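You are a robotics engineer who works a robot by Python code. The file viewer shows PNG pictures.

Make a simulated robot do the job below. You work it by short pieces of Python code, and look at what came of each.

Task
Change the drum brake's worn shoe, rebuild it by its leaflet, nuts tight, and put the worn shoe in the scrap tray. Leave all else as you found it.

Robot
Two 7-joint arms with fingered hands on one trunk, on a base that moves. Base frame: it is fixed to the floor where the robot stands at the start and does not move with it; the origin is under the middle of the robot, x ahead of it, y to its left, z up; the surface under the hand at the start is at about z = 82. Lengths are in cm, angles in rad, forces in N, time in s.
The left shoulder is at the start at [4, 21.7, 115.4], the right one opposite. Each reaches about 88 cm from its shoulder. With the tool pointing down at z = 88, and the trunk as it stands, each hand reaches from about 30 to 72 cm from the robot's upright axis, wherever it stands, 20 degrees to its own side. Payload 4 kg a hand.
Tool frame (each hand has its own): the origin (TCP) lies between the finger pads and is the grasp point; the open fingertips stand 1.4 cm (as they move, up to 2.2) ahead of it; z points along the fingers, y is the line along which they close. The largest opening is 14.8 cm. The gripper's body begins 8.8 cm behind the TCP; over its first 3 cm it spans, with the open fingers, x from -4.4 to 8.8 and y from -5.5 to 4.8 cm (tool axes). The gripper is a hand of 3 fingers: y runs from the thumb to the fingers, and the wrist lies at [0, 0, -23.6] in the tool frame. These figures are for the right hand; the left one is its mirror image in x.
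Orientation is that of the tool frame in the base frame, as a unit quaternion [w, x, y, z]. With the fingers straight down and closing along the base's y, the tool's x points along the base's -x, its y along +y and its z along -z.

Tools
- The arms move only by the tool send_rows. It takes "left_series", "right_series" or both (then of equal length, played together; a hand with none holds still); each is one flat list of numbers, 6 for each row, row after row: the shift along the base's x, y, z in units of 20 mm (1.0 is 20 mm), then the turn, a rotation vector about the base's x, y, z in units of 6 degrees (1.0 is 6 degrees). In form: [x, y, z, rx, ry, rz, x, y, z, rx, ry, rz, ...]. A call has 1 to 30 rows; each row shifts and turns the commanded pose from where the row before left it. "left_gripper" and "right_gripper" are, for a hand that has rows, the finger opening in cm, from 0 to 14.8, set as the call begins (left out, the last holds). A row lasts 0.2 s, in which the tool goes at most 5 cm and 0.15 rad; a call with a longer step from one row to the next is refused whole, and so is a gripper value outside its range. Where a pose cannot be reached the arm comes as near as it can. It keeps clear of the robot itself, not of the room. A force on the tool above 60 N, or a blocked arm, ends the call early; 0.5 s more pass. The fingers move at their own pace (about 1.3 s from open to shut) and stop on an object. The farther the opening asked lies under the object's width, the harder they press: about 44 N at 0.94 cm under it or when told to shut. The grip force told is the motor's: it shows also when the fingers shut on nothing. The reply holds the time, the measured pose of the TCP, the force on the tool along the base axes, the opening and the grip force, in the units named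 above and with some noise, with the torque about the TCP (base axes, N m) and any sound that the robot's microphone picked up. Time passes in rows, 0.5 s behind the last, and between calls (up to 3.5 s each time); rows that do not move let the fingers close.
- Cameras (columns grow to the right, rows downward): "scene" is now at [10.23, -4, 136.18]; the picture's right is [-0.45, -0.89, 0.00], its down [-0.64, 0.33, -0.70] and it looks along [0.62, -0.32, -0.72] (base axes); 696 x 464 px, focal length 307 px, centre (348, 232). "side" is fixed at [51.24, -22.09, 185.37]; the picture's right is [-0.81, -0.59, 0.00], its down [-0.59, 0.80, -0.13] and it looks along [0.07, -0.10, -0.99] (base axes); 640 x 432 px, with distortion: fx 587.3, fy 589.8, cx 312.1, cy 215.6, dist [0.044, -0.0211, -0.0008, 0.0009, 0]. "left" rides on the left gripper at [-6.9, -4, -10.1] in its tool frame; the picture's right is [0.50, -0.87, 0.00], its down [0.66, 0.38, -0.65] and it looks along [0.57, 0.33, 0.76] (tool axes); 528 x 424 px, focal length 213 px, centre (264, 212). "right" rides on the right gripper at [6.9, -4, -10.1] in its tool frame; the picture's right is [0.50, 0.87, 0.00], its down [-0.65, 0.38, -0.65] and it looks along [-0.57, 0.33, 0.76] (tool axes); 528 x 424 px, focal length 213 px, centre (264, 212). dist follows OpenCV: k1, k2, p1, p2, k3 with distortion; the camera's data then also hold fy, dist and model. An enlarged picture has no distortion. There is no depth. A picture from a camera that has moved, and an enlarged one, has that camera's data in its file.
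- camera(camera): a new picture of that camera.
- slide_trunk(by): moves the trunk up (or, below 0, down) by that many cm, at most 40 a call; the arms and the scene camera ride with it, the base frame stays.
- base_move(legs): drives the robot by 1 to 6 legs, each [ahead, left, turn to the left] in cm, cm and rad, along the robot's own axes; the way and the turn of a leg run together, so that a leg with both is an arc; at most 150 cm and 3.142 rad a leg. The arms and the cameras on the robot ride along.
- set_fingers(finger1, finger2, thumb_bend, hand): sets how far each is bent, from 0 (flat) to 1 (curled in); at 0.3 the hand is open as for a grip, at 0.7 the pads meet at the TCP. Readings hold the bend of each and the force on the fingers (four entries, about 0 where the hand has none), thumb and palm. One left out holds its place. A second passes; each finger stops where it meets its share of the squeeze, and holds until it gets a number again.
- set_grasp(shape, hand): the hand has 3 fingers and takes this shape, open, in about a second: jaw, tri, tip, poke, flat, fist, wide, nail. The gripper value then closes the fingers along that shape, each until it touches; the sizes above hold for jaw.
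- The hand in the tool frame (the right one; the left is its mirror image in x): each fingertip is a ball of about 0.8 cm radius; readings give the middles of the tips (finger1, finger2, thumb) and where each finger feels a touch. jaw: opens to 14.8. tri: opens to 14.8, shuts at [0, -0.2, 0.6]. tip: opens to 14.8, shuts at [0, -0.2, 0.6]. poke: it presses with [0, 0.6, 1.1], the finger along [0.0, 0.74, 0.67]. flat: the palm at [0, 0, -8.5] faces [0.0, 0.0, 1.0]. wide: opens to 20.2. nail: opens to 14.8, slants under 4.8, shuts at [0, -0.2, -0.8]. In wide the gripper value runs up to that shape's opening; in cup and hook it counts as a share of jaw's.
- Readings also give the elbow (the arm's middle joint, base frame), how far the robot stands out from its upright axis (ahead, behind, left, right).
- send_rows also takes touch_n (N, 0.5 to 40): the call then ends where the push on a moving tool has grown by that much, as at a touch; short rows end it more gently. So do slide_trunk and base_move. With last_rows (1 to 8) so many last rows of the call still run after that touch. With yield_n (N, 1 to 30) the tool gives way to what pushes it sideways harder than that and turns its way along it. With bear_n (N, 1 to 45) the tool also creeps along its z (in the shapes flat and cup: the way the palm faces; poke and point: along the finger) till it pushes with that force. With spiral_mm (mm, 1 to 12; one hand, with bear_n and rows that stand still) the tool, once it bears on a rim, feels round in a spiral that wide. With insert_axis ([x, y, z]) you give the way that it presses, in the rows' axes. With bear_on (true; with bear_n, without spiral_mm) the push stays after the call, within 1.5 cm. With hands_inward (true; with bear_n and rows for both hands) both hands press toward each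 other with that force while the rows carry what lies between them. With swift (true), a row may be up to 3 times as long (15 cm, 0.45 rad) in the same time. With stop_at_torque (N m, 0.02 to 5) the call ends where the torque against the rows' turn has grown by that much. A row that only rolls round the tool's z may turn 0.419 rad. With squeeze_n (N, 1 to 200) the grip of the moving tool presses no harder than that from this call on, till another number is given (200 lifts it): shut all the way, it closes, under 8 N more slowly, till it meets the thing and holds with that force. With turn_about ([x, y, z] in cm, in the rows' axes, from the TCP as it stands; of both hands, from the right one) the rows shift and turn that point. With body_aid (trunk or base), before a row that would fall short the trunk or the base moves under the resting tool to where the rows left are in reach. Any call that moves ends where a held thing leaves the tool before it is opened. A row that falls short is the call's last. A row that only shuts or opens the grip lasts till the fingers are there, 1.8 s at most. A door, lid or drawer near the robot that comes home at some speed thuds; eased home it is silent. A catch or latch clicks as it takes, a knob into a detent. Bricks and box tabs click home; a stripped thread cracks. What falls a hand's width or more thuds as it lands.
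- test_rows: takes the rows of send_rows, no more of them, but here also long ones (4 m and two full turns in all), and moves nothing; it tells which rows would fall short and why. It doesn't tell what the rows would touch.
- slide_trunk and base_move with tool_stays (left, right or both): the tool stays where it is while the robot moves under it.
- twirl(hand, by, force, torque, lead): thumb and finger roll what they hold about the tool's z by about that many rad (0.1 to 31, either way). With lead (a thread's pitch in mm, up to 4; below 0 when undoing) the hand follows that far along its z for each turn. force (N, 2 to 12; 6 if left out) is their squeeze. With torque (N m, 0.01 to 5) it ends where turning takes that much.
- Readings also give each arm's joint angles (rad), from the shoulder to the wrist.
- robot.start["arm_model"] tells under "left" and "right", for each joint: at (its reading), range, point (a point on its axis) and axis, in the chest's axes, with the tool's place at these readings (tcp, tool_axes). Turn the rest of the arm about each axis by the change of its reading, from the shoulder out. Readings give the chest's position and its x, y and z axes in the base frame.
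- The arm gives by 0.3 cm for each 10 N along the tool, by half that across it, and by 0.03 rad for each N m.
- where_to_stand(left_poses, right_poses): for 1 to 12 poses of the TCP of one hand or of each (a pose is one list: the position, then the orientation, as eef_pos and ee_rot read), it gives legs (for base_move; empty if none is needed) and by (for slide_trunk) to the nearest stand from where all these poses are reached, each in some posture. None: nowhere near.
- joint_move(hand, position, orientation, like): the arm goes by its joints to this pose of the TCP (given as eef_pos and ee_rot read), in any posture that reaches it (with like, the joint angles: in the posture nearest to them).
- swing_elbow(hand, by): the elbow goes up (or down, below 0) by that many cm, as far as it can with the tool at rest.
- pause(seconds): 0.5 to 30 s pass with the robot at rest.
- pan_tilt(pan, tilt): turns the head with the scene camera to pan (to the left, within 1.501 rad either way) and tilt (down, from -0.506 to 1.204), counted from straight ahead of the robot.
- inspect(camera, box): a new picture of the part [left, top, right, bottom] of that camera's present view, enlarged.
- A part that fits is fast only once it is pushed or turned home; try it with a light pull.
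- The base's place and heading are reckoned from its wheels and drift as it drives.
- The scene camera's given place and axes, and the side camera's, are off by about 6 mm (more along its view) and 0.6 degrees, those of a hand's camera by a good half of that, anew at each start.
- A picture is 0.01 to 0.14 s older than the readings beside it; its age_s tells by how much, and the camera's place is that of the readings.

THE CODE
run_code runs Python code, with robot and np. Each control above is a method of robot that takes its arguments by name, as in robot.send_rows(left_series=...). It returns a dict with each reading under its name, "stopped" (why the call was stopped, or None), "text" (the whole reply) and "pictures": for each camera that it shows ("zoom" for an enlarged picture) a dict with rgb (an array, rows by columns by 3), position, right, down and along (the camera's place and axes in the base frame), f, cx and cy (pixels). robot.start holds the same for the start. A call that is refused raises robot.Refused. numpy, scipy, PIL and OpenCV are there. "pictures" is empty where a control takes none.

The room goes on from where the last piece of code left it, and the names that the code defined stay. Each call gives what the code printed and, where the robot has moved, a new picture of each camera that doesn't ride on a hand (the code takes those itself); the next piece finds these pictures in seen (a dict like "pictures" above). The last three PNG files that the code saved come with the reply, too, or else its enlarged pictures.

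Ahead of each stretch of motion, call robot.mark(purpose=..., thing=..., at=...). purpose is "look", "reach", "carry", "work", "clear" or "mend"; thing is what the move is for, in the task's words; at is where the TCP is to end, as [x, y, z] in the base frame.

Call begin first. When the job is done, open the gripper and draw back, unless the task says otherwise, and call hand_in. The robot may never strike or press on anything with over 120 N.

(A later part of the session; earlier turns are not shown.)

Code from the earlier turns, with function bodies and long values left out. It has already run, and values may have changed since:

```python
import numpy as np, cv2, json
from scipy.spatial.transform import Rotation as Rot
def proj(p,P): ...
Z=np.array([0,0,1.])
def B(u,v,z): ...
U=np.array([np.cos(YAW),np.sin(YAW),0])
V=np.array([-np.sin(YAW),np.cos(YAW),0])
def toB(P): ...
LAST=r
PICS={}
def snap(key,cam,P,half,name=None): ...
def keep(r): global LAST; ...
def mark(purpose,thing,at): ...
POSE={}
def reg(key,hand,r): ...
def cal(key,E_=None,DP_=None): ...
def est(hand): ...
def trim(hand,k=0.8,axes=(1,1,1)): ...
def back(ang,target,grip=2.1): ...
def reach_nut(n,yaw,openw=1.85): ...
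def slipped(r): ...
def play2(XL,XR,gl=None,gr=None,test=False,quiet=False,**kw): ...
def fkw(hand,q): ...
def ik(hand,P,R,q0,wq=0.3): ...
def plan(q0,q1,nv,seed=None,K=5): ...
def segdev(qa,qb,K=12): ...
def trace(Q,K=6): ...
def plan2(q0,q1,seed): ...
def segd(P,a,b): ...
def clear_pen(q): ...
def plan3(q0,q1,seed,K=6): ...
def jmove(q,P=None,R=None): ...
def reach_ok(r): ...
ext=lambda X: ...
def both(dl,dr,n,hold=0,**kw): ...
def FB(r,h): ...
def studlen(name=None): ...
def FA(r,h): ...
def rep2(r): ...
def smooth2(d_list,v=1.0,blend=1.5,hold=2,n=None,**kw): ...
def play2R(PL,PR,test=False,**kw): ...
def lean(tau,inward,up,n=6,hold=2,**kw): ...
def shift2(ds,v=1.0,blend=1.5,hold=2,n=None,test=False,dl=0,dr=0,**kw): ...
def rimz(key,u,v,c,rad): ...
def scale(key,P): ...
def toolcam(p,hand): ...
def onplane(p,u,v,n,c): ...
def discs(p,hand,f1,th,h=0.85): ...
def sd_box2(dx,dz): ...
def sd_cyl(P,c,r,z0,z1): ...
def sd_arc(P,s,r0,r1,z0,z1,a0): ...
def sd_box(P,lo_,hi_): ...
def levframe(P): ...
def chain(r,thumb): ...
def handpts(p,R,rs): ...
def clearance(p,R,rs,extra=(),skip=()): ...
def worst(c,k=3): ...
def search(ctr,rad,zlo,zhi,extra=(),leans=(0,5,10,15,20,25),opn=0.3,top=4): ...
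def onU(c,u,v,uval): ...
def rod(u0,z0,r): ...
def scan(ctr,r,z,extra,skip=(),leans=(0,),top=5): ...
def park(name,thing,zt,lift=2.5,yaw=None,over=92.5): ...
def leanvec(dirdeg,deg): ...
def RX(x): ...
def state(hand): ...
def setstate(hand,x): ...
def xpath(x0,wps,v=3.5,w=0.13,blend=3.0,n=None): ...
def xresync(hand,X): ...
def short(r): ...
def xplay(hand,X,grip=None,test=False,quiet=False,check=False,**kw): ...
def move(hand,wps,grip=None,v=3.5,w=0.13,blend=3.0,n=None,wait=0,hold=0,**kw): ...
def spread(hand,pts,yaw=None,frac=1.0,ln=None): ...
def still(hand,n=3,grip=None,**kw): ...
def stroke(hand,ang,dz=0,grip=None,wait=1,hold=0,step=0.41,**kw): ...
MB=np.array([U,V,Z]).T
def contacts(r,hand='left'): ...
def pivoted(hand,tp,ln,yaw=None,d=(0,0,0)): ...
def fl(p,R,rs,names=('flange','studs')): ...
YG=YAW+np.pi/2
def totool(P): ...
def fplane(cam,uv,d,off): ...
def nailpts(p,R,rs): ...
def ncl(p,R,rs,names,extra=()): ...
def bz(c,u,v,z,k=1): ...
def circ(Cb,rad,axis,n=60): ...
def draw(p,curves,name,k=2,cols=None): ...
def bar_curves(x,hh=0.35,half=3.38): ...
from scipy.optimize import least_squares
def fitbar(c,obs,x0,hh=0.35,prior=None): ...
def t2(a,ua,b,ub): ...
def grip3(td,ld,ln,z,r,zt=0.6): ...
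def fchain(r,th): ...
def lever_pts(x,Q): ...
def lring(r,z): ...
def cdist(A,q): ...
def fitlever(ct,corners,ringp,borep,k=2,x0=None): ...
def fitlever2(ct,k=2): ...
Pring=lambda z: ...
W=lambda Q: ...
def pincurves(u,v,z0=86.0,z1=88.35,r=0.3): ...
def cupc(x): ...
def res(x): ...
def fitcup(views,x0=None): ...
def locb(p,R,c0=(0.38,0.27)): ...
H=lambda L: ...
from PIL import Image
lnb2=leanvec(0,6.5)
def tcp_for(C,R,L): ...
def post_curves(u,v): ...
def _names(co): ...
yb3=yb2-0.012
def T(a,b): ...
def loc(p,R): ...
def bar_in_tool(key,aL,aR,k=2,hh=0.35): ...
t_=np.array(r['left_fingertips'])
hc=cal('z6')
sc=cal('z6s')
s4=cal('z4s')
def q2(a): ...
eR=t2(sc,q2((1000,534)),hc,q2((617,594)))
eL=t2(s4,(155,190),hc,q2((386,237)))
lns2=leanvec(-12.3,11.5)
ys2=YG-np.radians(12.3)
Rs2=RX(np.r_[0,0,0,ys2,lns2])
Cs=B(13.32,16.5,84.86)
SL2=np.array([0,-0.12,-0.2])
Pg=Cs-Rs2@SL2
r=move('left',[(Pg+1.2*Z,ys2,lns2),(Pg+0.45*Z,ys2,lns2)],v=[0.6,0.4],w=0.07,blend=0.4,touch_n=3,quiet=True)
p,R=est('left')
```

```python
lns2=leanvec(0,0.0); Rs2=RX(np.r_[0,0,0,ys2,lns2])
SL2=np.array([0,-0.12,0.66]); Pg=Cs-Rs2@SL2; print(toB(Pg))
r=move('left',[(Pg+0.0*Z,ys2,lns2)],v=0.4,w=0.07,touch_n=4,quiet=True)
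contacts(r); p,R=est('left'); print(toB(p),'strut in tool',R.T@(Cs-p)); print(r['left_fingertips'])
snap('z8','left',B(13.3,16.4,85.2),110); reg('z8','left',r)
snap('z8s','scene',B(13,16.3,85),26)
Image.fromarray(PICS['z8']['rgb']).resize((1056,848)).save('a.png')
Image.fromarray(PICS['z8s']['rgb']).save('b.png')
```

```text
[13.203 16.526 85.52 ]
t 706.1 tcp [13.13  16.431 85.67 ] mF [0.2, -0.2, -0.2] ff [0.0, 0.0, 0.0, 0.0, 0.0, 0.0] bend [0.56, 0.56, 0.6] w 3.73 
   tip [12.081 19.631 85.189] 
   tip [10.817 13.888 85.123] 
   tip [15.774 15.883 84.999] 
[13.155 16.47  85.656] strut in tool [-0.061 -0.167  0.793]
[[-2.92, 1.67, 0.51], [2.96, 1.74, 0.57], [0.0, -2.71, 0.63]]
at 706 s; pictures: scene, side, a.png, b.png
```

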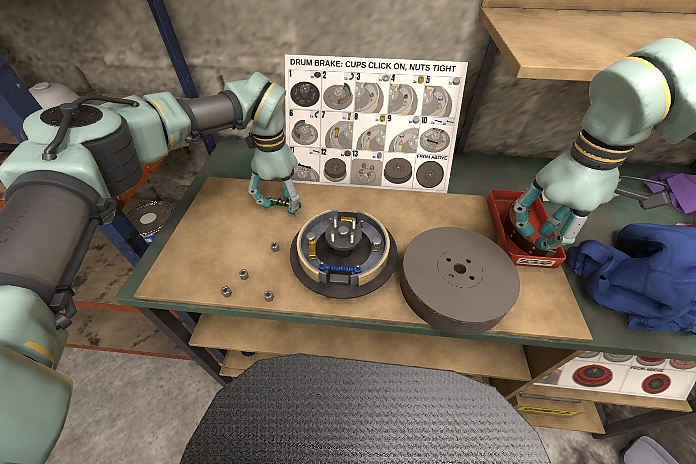

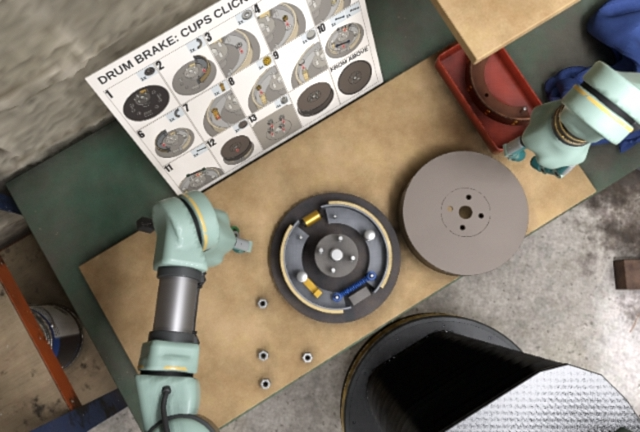

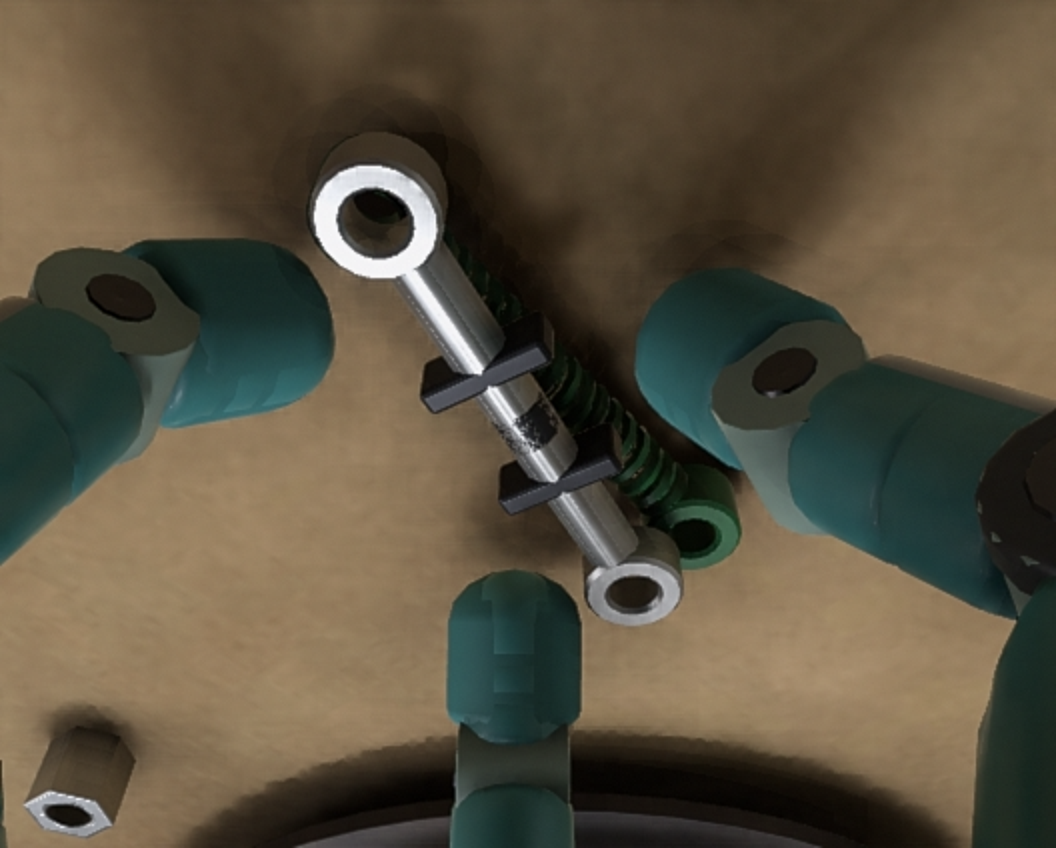

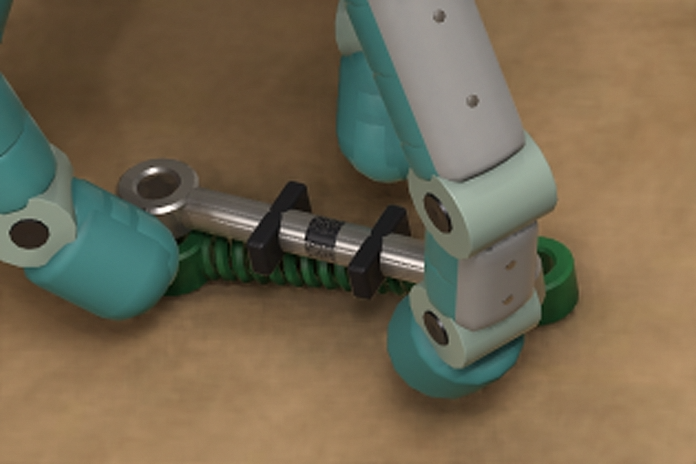

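```python
L_=bar_in_tool('z8',(376,222),(633,594))
dz=float(np.clip(L_[2]-0.63,0,0.3))
P=state('left')[:3]-dz*Z+0.04*V
r=move('left',[(P,ys2,lns2)],v=0.3,touch_n=3,squeeze_n=6,quiet=True); print(dz,toB(est('left')[0]))
r=keep(robot.set_fingers(finger1=0.628,finger2=0.628,thumb_bend=0.74,hand='left'))
contacts(r); print(r['left_fingertips'])
snap('z9','left',B(13.3,16.4,85.2),110); reg('z9','left',r)
snap('z9s','scene',B(13,16.3,85),26)
Image.fromarray(PICS['z9']['rgb']).resize((1056,848)).save('a.png')
Image.fromarray(PICS['z9s']['rgb']).save('b.png')
```

```text
eyes [14.08 19.79 85.26] [12.63 13.19 85.26] middle in tool [-0.06 -0.2   0.74]
0.11132037656080873 [13.251 16.503 85.531]
t 708.2 tcp [13.267 16.519 85.51 ] mF [-0.1, 0.15, -0.17] ff [0.1, 0.0, 0.0, 0.0, 0.1, 0.0] bend [0.61, 0.62, 0.68] w 1.74 
   tip [12.481 18.827 84.981] 
   tip [11.683 14.836 84.906] 
   tip [14.56 16.2  84.9 ] 
[[-2.1, 1.23, 0.55], [1.97, 1.2, 0.62], [0.05, -1.34, 0.59]]
at 708 s; pictures: scene, side, a.png, b.png
```

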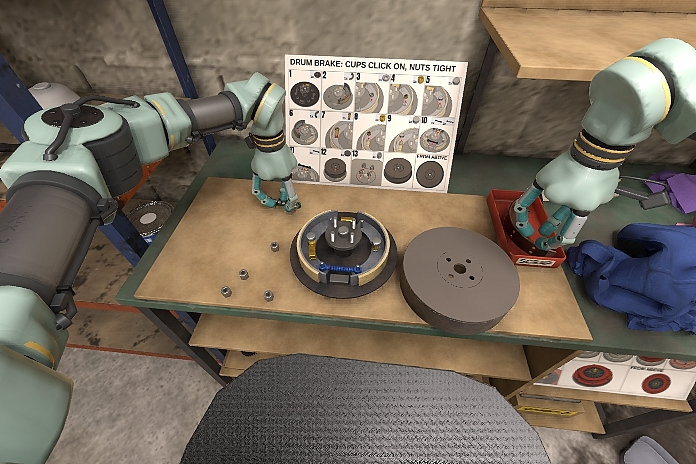

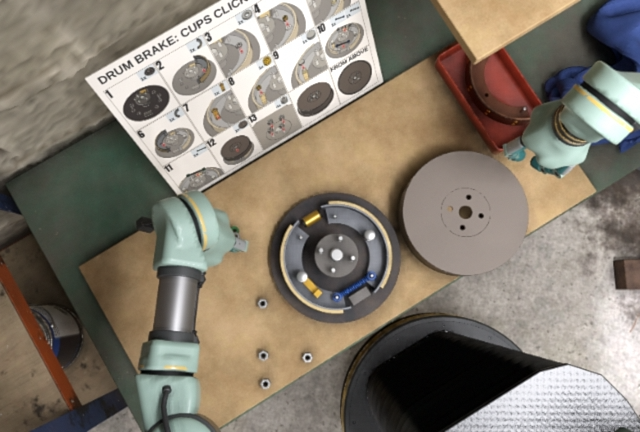

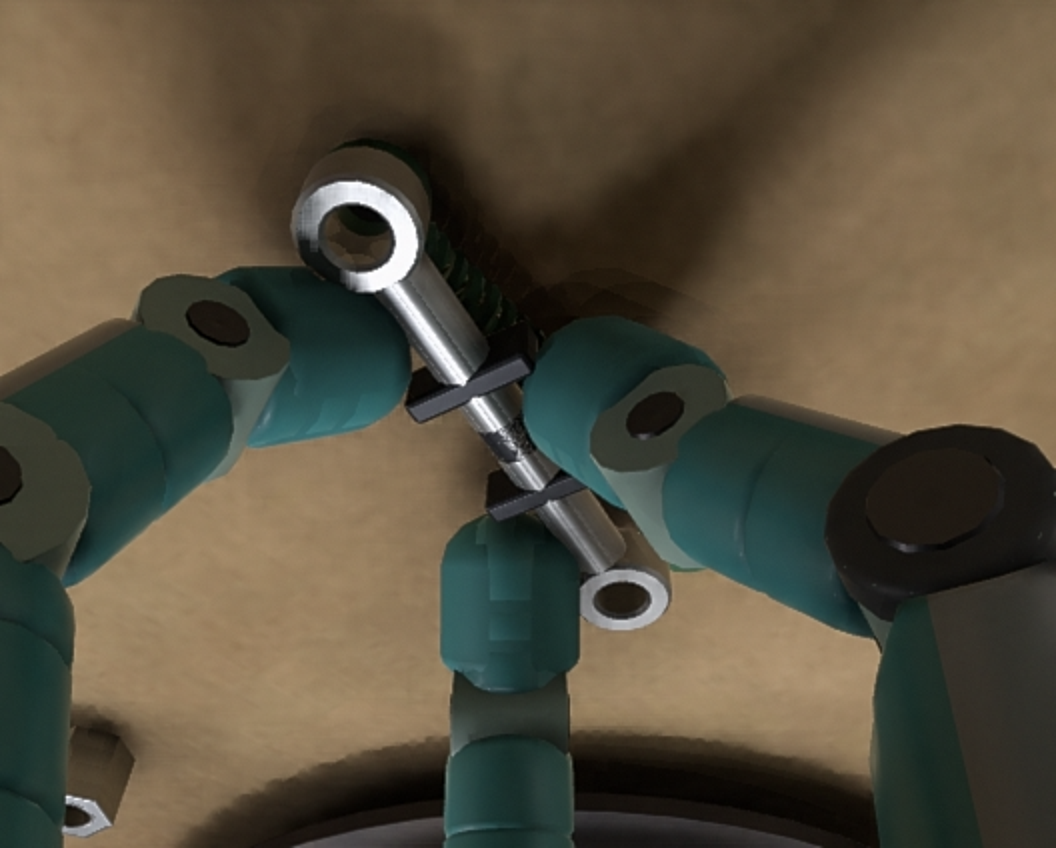

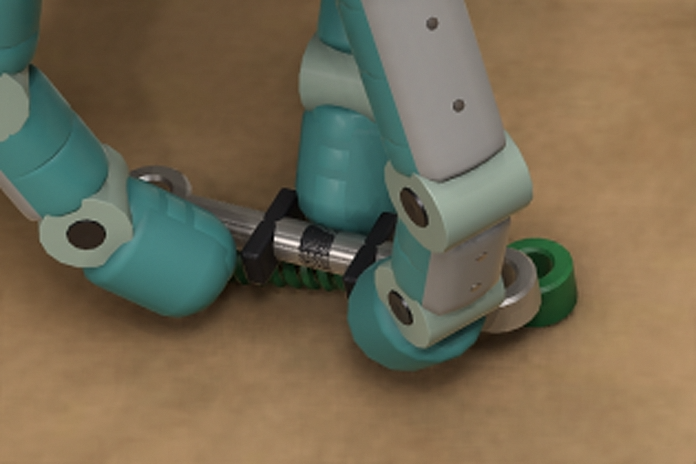

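```python
r=keep(robot.pause(seconds=1.0))
contacts(r); print(r['left_fingertips'])
snap('z10','left',B(13.3,16.4,85.2),110); reg('z10','left',r)
snap('z10s','scene',B(13,16.3,85),26)
Image.fromarray(PICS['z10']['rgb']).resize((1056,848)).save('a.png')
Image.fromarray(PICS['z10s']['rgb']).save('b.png')
```

```text
t 709.4 tcp [13.258 16.515 85.55 ] mF [-0.3, 0.06, 0.47] ff [2.4, 2.6, 0.1, 0.0, 4.9, 0.0] bend [0.61, 0.62, 0.7] w 1.25 
   tip [12.502 18.725 84.961] touch [13.062 18.681 84.832] dir [ 0.561 -0.045 -0.128] below 13
   tip [11.696 14.889 84.996] touch [12.267 14.761 84.667] dir [ 0.571 -0.128 -0.329] below 29
   tip [13.795 16.384 85.082] touch [13.355 16.547 84.849] dir [-0.44   0.163 -0.233] below 26
[[-2.01, 1.18, 0.61], [1.91, 1.19, 0.57], [0.02, -0.56, 0.46]]
at 709 s; pictures: scene, side, a.png, b.png
```

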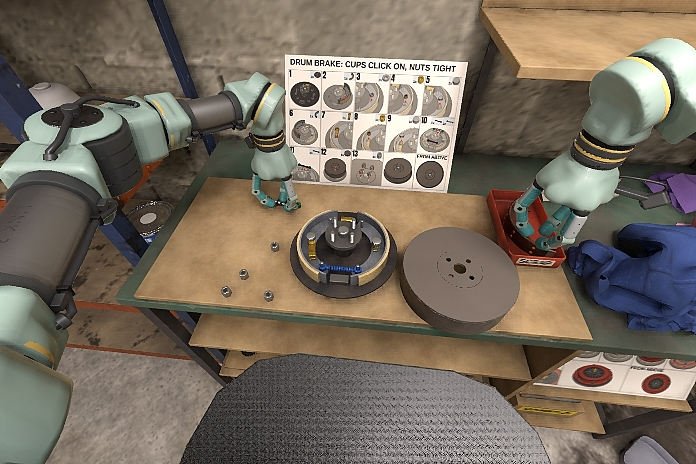

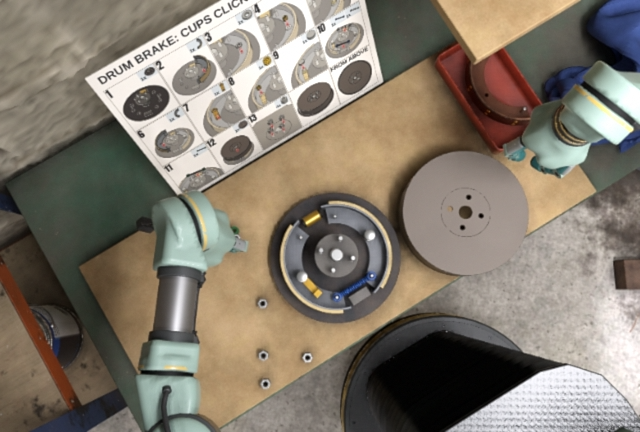

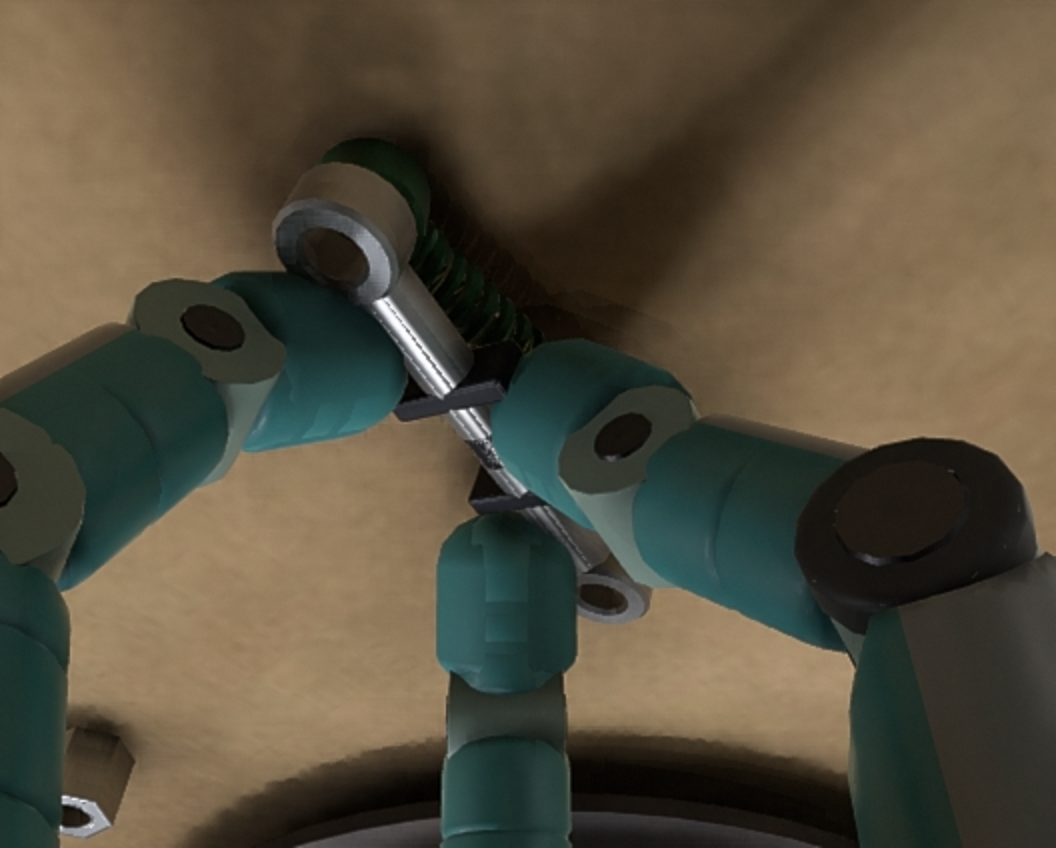

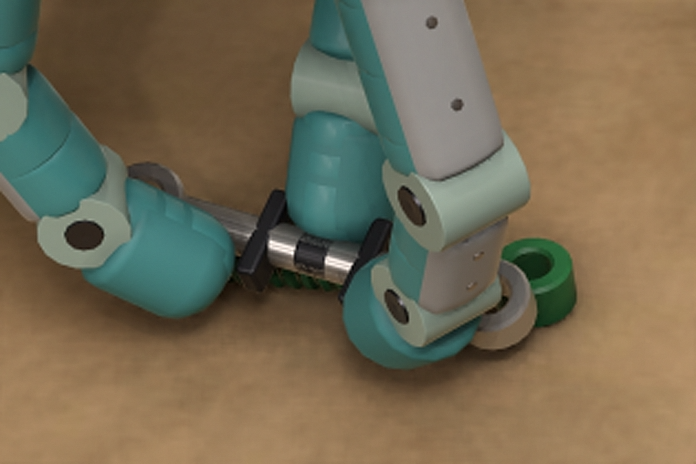

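```python
hc=cal('z10'); sc=cal('z10s'); _,p,R=POSE['z10']
obs={0:np.array([(274,232),(300,203),(340,205),(385,240),(397,275),(365,302),(285,265)])/2-.25,
     1:np.array([(298,243),(325,228),(358,247),(366,275),(342,288),(308,270)])/2-.25,
     2:np.array([(300,175),(335,162),(380,178),(412,220)])/2-.25,
     3:np.array([(645,606),(615,623),(582,612),(600,570),(635,585)])/2-.25,
     4:np.array([(580,593),(600,583),(626,599),(610,612)])/2-.25}
xs,e=fitbar(hc,obs,np.array([13.0,16.6,84.8,-0.3,-0.21,0]),prior=np.array([0.1,0.1,0.1,0.5,1,1])); print(np.round(xs[:3],2),np.round(np.degrees(xs[3:]),1),e)
draw(hc,bar_curves(xs),'a.png'); draw(sc,bar_curves(xs),'b.png')
print('in tool',R.T@(B(*xs[:3])-p))
```

```text
[13.   16.6  84.93] [-17.1 -12.3   3.7] 1.1107535962886266
in tool [-0.044  0.24   0.627]
at 709 s; pictures: a.png, b.png
```

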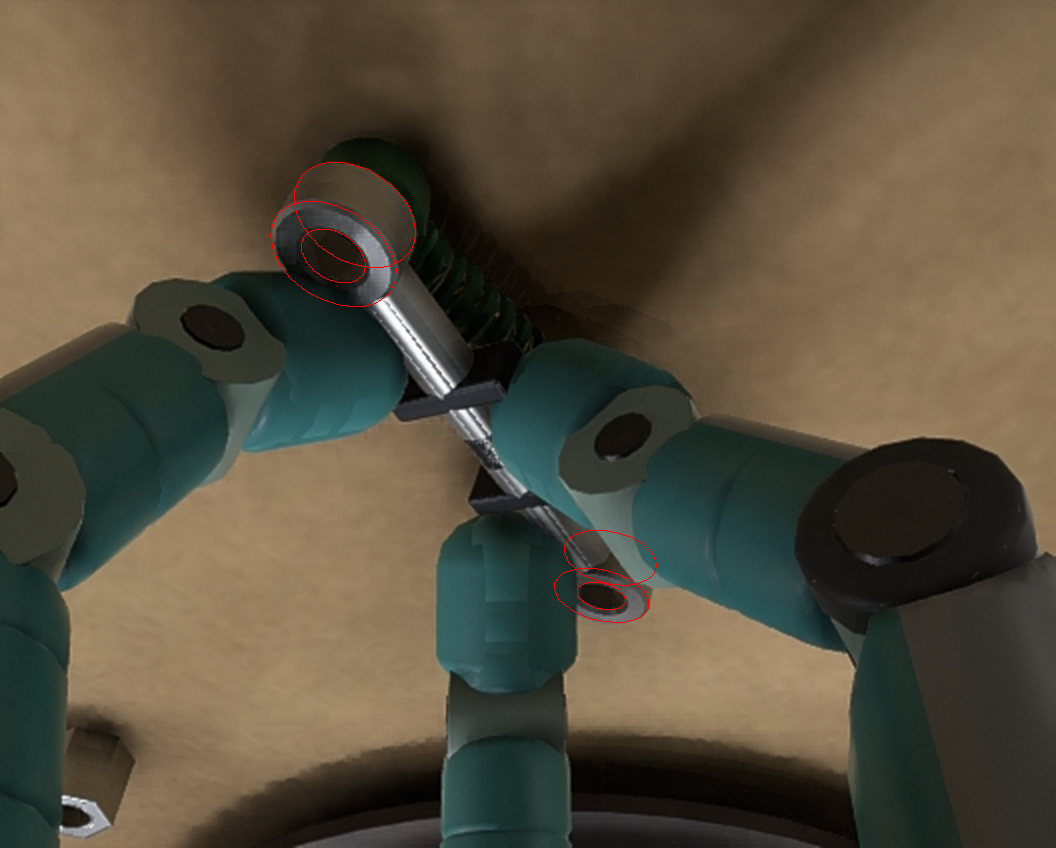

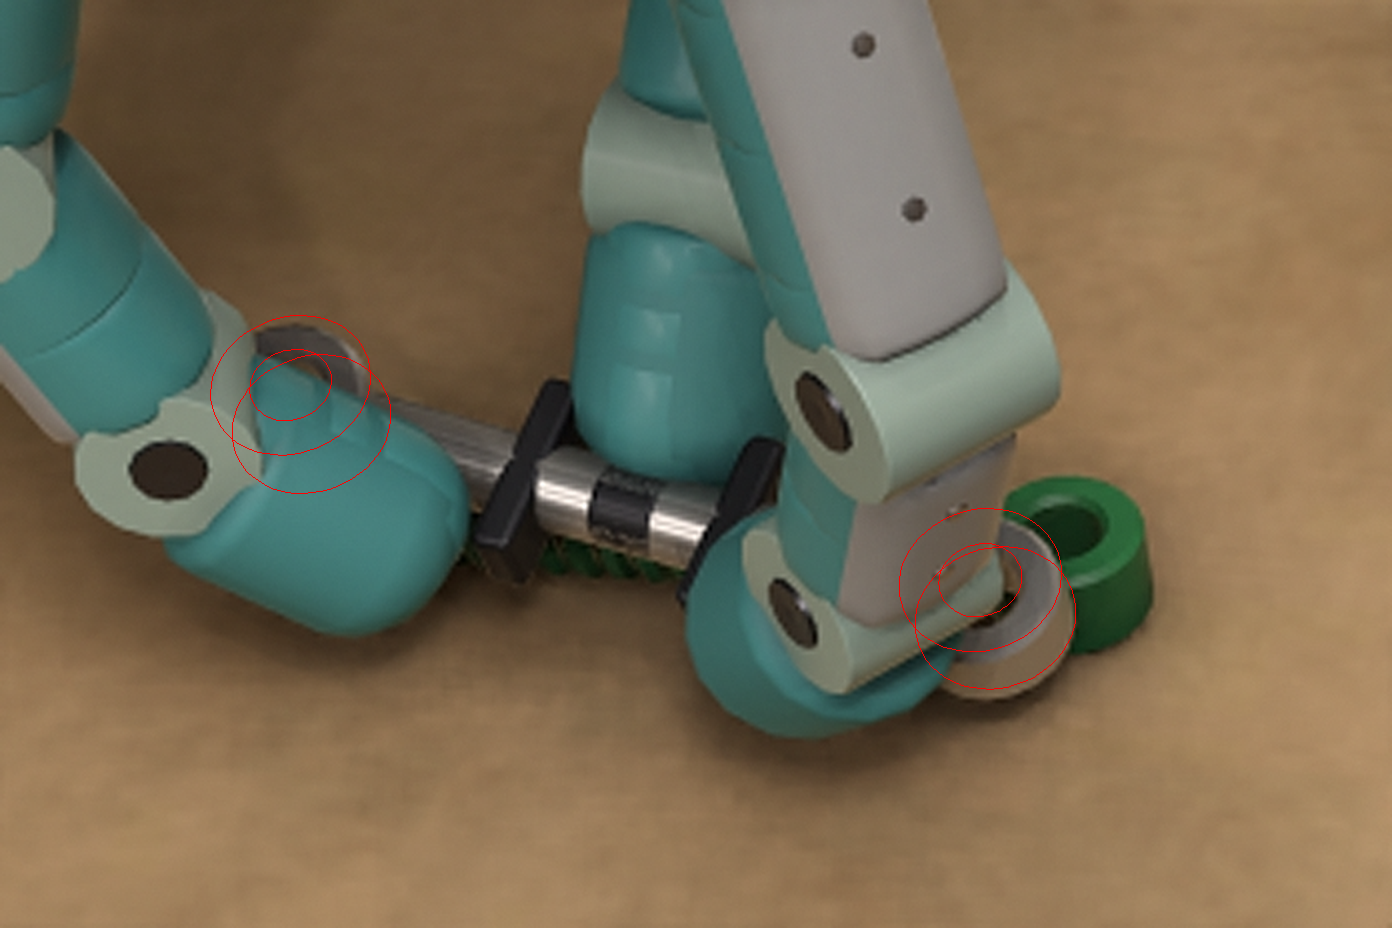

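```python
def barpose_in_tool(xs,p,R):
    Q=MB@Rot.from_euler('yxz',[xs[3],xs[5],xs[4]]).as_matrix(); return R.T@(B(*xs[:3])-p), R.T@Q
def hand_for(Cb,yawb,L,QL,roll=0.0):
    """yaw, lean, TCP so that the bar's middle is at Cb (bench), level, turned yawb from V"""
    Rt=MB@Rot.from_euler('yz',[roll,yawb]).as_matrix()@QL.T
    f=lambda q:Rot.from_matrix(RX(np.r_[0,0,0,q])@Rt.T).as_rotvec()
    q=least_squares(f,[YG,0,0]).x; return B(*Cb)-Rt@L,q[0],q[1:],Rt
SLt,SQ=barpose_in_tool(xs,p,R)
Pq,yq,lq,Rq=hand_for((6.12,0.41,89.2),-0.003,SLt,SQ); print(toB(Pq),yq-YG,lq,np.degrees(np.linalg.norm(lq)))
for zr in (92,91,90,89.2,88.4,87.6,87.2,86.9,86.6):
    Pq_=hand_for((6.12,0.41,zr),-0.003,SLt,SQ)[0]
    print(zr,worst(clearance(*loc(Pq_+0.1*Z,Rq),[2.3,2.25,0.56])) )
```

```text
[ 6.542  0.407 89.724] 0.015906005799968925 [0.059 0.313] 18.263487618480745
92 [('studs', 1.74, 0), ('flange', 1.81, 0), ('hubcol', 3.36, 0)]
91 [('flange', 1.13, 0), ('studs', 1.73, 0), ('posts', 2.79, 0)]
90 [('flange', 0.82, 0), ('studs', 1.73, 0), ('posts', 1.9, 0)]
89.2 [('flange', 0.83, 0), ('posts', 1.26, 0), ('studs', 1.74, 0)]
88.4 [('posts', 0.78, 0), ('flange', 0.98, 0), ('wcyl', 1.27, 2)]
87.6 [('posts', 0.42, 0), ('wcyl', 0.58, 2), ('webL', 1.1, 0)]
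87.2 [('posts', 0.26, 0), ('wcyl', 0.27, 2), ('webL', 0.73, 0)]
86.9 [('wcyl', 0.07, 2), ('posts', 0.16, 0), ('webL', 0.46, 0)]
86.6 [('wcyl', -0.15, 2), ('posts', 0.09, 0), ('webL', 0.21, 0)]
at 709 s; pictures: none, as the robot has not moved
```

```python
P=state('left')[:3]
mark('carry','strut',Pq)
r=move('left',[(P+2.0*Z,ys2,lns2),(B(12.5,14.5,91.8),ys2+0.05,0.2*lq),(B(7.6,3,92.6),yq,0.9*lq),(Pq+1.5*Z+0.2*U,yq,lq),(Pq+0.1*Z,yq,lq)],v=[0.7,2.0,2.6,1.6,0.7],w=0.07,blend=1.5,quiet=True)
contacts(r); p,R=est('left'); print(toB(p),toB(p+R@SLt), r['left_fingertips'])
snap('z11','left',B(6.1,0.4,88.8),115); reg('z11','left',r)
snap('z11s','scene',B(6.1,0.4,88.8),28); snap('z11d','side',B(9,8,86),100)
Image.fromarray(PICS['z11']['rgb']).resize((1056,848)).save('a.png')
Image.fromarray(PICS['z11s']['rgb']).resize((1392,928),Image.LANCZOS).save('b.png')
Image.fromarray(PICS['z11d']['rgb']).save('c.png')
```

```text
resync to measured 0.13
t 710.5 tcp [13.187 16.529 86.3  ] mF [-0.5, 0.2, -0.4] ff [0.0, 0.1, 0.1, 0.0, 0.0, 0.1] bend [0.62, 0.62, 0.74] w 0.84 stopped in row 4 (left hand): the held thing left the tool; the commanded pose is now the measured one
   tip [12.549 18.715 85.739] 
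   tip [11.574 14.761 85.656] 
   tip [13.392 16.497 86.127] 
[13.175 16.54  86.285] [12.94  16.635 85.662] [[-2.01, 1.06, 0.58], [2.06, 1.21, 0.66], [-0.01, -0.21, 0.17]]
at 710 s; pictures: scene, side, a.png, b.png, c.png
```

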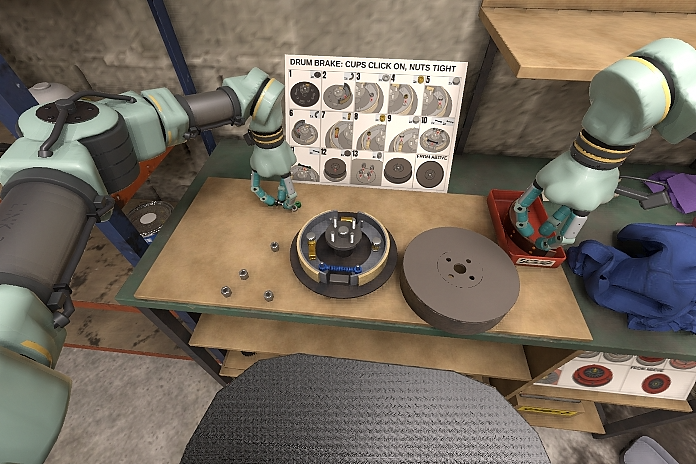

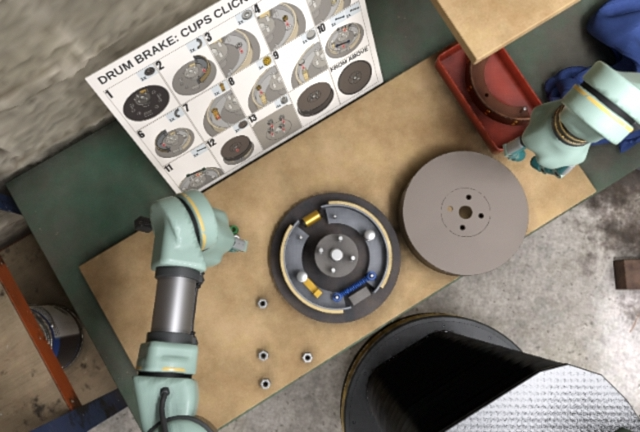

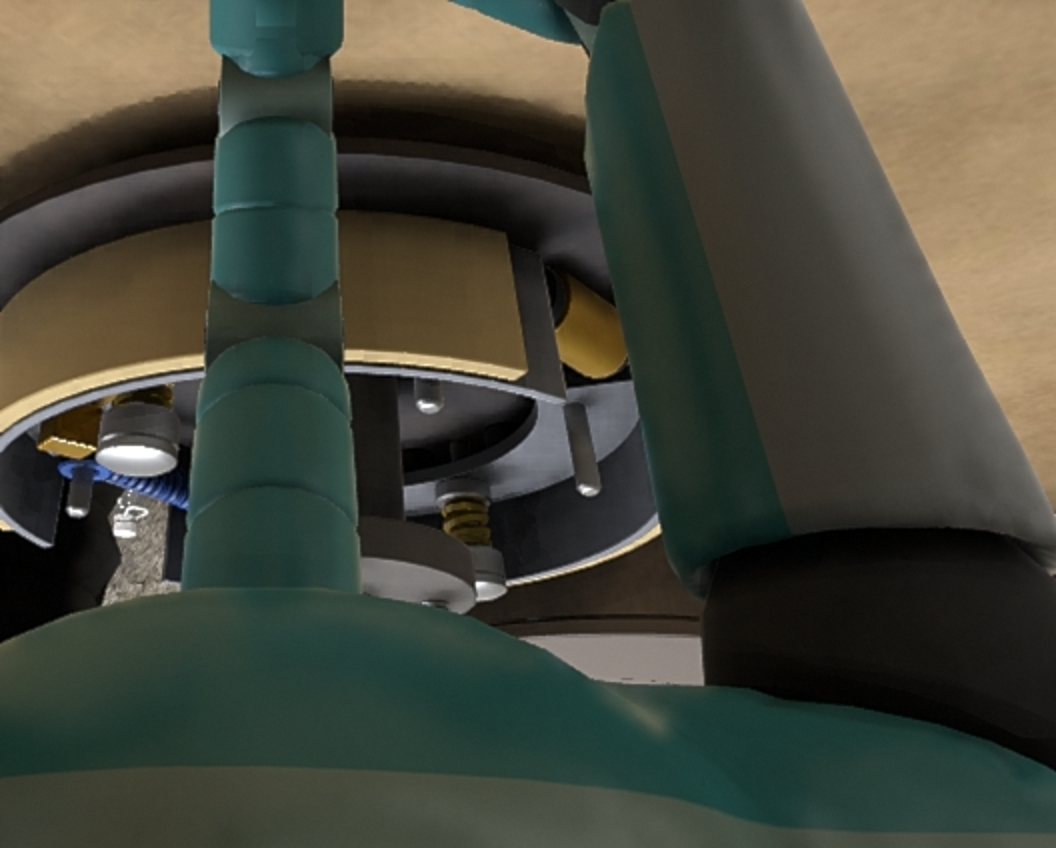

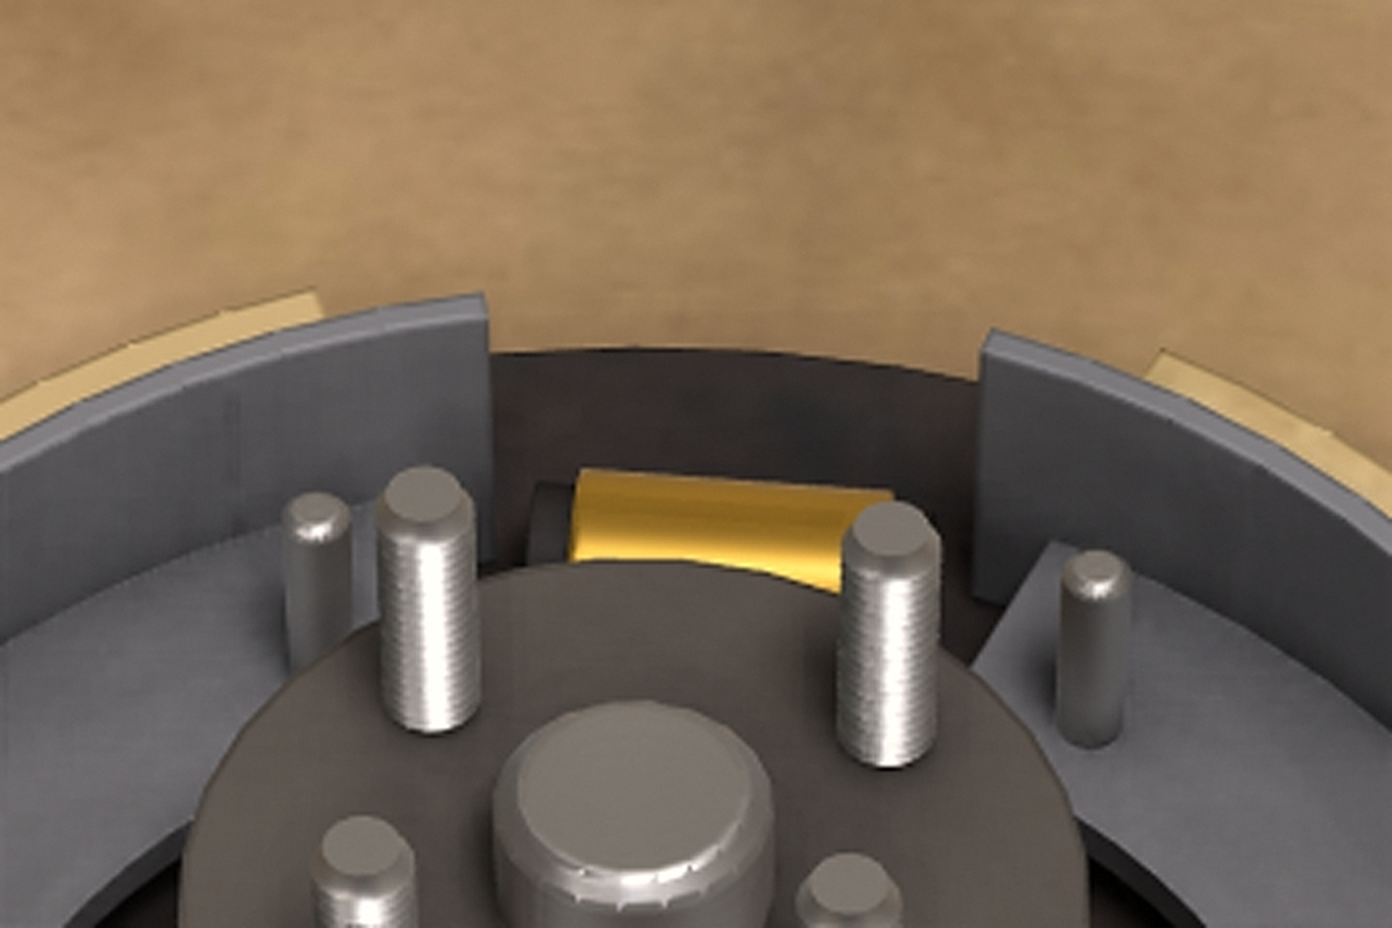

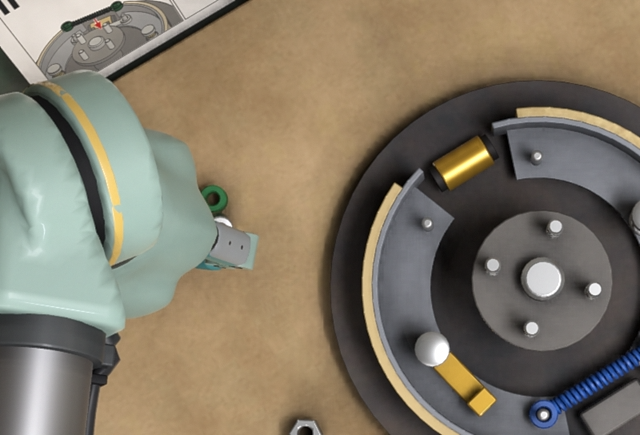

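```python
snap('z12','left',B(13.3,16.4,84.6),110); reg('z12','left',LAST)
snap('z12s','scene',B(13,16.3,85),26)
Image.fromarray(PICS['z12']['rgb']).resize((1056,848)).save('a.png')
Image.fromarray(PICS['z12s']['rgb']).resize((1392,928),Image.LANCZOS).save('b.png')
```

```text
at 710 s; pictures: a.png, b.png
```

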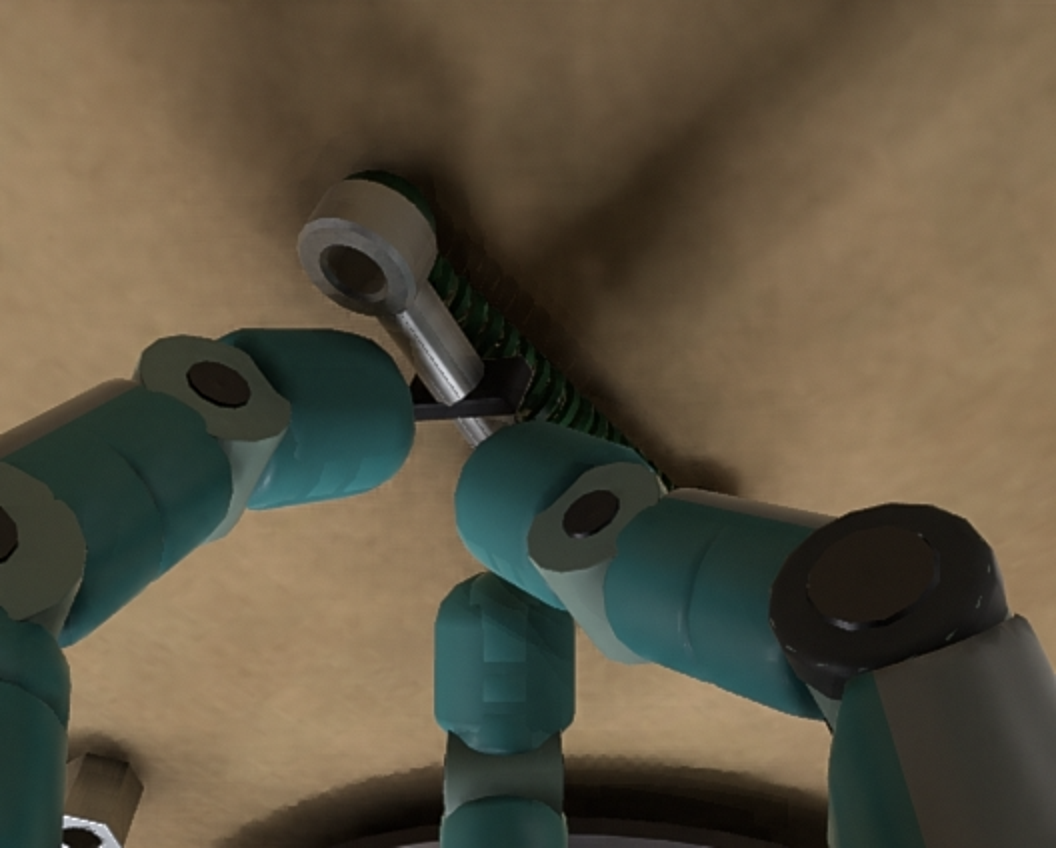

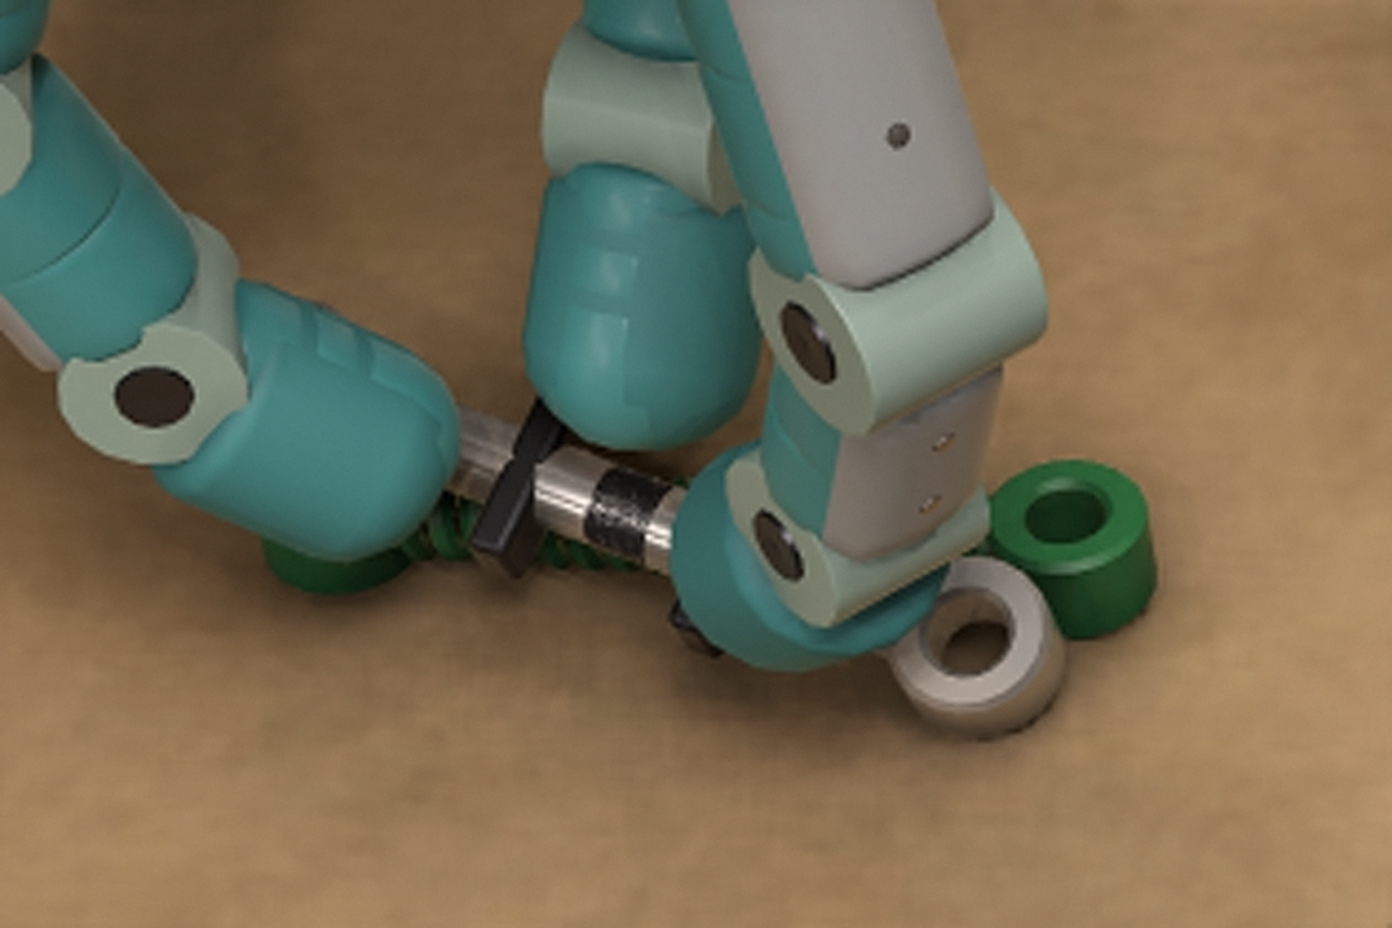

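```python
for lean_ in (-10,0,8,16,24,32):
    Rq=RX(np.r_[0,0,0,YG,leanvec(0,lean_)])
    for nm,rr,yy in (('outside',[2.1,2.1,0.9],0.1),('ends1.3',[1.3,1.3,1.8],-0.8),('shut',[0.85,0.85,2.0],-1.02),('spring',[0.85,0.85,1.49],-0.59)):
        L_=np.array([0,yy,-0.56]); out=[]
        for zr in (88.8,88.4,87.9,87.5,87.1):
            o=ncl(B(6.12,0.40,zr)-Rq@L_-0.15*Z,Rq,rr,['flange','wcyl'])[0]; out.append((min(o[0][1]),min(o[1][1])))
        print(lean_,nm,out)
# the blue spring's pass, which went without force, for comparison
Rq=RX(np.r_[0,0,0,yb3,lnb2])
print([min(ncl(B(-4.9,0.25,z_),Rq,[0.85,0.85,1.49],['flange'])[0][0][1]) for z_ in (87.8,87.3,86.8,86.3)])
hc=cal('z12'); sc=cal('z12s')
obs={0:np.array([(298,247),(320,220),(365,225),(405,265),(412,295),(380,317),(315,290)])/2-.25,
     1:np.array([(322,255),(345,244),(378,264),(385,290),(362,301),(330,280)])/2-.25,
     2:np.array([(325,192),(360,180),(405,195),(436,240)])/2-.25}
def fit2(views,x0,hh=0.35,prior=None):
    def res(x):
        out=[]
        for c_,obs in views:
            cv=[proj(c_,q) for q in bar_curves(x,hh)]
            for i,pts in obs.items():
                A=cv[i]
                for q in pts:
                    d=A[1:]-A[:-1]; t=np.clip(((q-A[:-1])*d).sum(1)/(d*d).sum(1),0,1); out.append(np.linalg.norm(A[:-1]+t[:,None]*d-q,axis=1).min())
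        if prior is not None: out+=list((x-x0)*prior)
        return out
    s_=least_squares(res,x0); return s_.x,np.sqrt(np.mean(s_.fun**2))
obs2={3:np.array([(890,650),(915,695),(965,708),(1020,685),(1048,630),(1025,575),(980,557)])/2-.25,4:np.array([(925,640),(965,675),(1005,652),(1012,615),(975,590)])/2-.25,5:np.array([(985,740),(1050,705),(1066,660)])/2-.25}
xs,e=fit2([(hc,obs),(sc,obs2)],np.array([13.0,16.6,84.5,-0.45,-0.25,0.1]),prior=np.array([0.1,0.1,0.1,0.5,1,1])); print(np.round(xs[:3],2),np.round(np.degrees(xs[3:]),1),e)
draw(hc,bar_curves(xs),'a.png'); draw(sc,bar_curves(xs),'b.png')
print('green R eye',bz(sc,1067,508,84.45,2),' L eye bottom front',bz(sc,335,592,83.5,2))
```

```text
-10 outside [(0.58, 2.12), (0.7, 1.74), (0.79, 1.27), (0.87, 0.9), (0.97, 0.55)]
-10 ends1.3 [(-0.17, 2.12), (-0.1, 1.74), (-0.0, 1.27), (0.08, 0.9), (0.18, 0.55)]
-10 shut [(-0.4, 2.12), (-0.37, 1.74), (-0.31, 1.27), (-0.23, 0.91), (-0.13, 0.56)]
-10 spring [(-0.09, 2.13), (-0.08, 1.75), (-0.05, 1.29), (0.0, 0.93), (0.07, 0.59)]
0 outside [(0.62, 1.94), (0.68, 1.56), (0.86, 1.09), (0.96, 0.72), (1.05, 0.34)]
0 ends1.3 [(-0.16, 1.94), (-0.09, 1.56), (0.04, 1.09), (0.12, 0.72), (0.22, 0.34)]
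0 shut [(-0.36, 1.94), (-0.31, 1.57), (-0.22, 1.1), (-0.15, 0.73), (-0.07, 0.35)]
0 spring [(0.02, 1.97), (0.04, 1.59), (0.09, 1.13), (0.14, 0.75), (0.21, 0.38)]
8 outside [(0.69, 1.79), (0.73, 1.4), (0.86, 0.91), (1.03, 0.52), (1.14, 0.13)]
8 ends1.3 [(-0.06, 1.79), (-0.05, 1.4), (0.08, 0.91), (0.2, 0.52), (0.31, 0.13)]
8 shut [(-0.24, 1.79), (-0.24, 1.41), (-0.13, 0.92), (-0.05, 0.53), (0.04, 0.14)]
8 spring [(0.14, 1.82), (0.14, 1.44), (0.22, 0.95), (0.28, 0.56), (0.36, 0.17)]
16 outside [(0.79, 1.58), (0.81, 1.18), (0.91, 0.68), (1.05, 0.28), (1.23, -0.12)]
16 ends1.3 [(0.06, 1.58), (0.06, 1.18), (0.13, 0.68), (0.27, 0.28), (0.41, -0.12)]
16 shut [(-0.09, 1.58), (-0.09, 1.19), (-0.05, 0.69), (0.06, 0.29), (0.17, -0.11)]
16 spring [(0.28, 1.61), (0.28, 1.21), (0.32, 0.71), (0.42, 0.31), (0.52, -0.08)]
24 outside [(0.88, 1.3), (0.91, 0.9), (1.0, 0.4), (1.12, 0.0), (1.28, -0.39)]
24 ends1.3 [(0.21, 1.3), (0.21, 0.9), (0.25, 0.4), (0.34, 0.0), (0.5, -0.39)]
24 shut [(0.08, 1.3), (0.08, 0.9), (0.09, 0.41), (0.16, 0.01), (0.3, -0.39)]
24 spring [(0.45, 1.33), (0.45, 0.93), (0.46, 0.43), (0.54, 0.03), (0.67, -0.36)]
32 outside [(0.98, 0.96), (1.01, 0.57), (1.1, 0.08), (1.22, -0.32), (1.37, -0.71)]
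32 ends1.3 [(0.37, 0.96), (0.37, 0.57), (0.4, 0.08), (0.48, -0.32), (0.61, -0.71)]
32 shut [(0.26, 0.96), (0.26, 0.57), (0.27, 0.09), (0.33, -0.31), (0.43, -0.71)]
32 spring [(0.61, 0.99), (0.61, 0.6), (0.63, 0.11), (0.7, -0.28), (0.81, -0.67)]
[-0.09, -0.08, -0.06, 0.0]
[12.98 16.65 84.66] [-21.8 -15.6   6.5] 1.0916676037706698
green R eye [13.77 12.93 84.45]  L eye bottom front [12.98 19.7  83.5 ]
at 710 s; pictures: a.png, b.png
```

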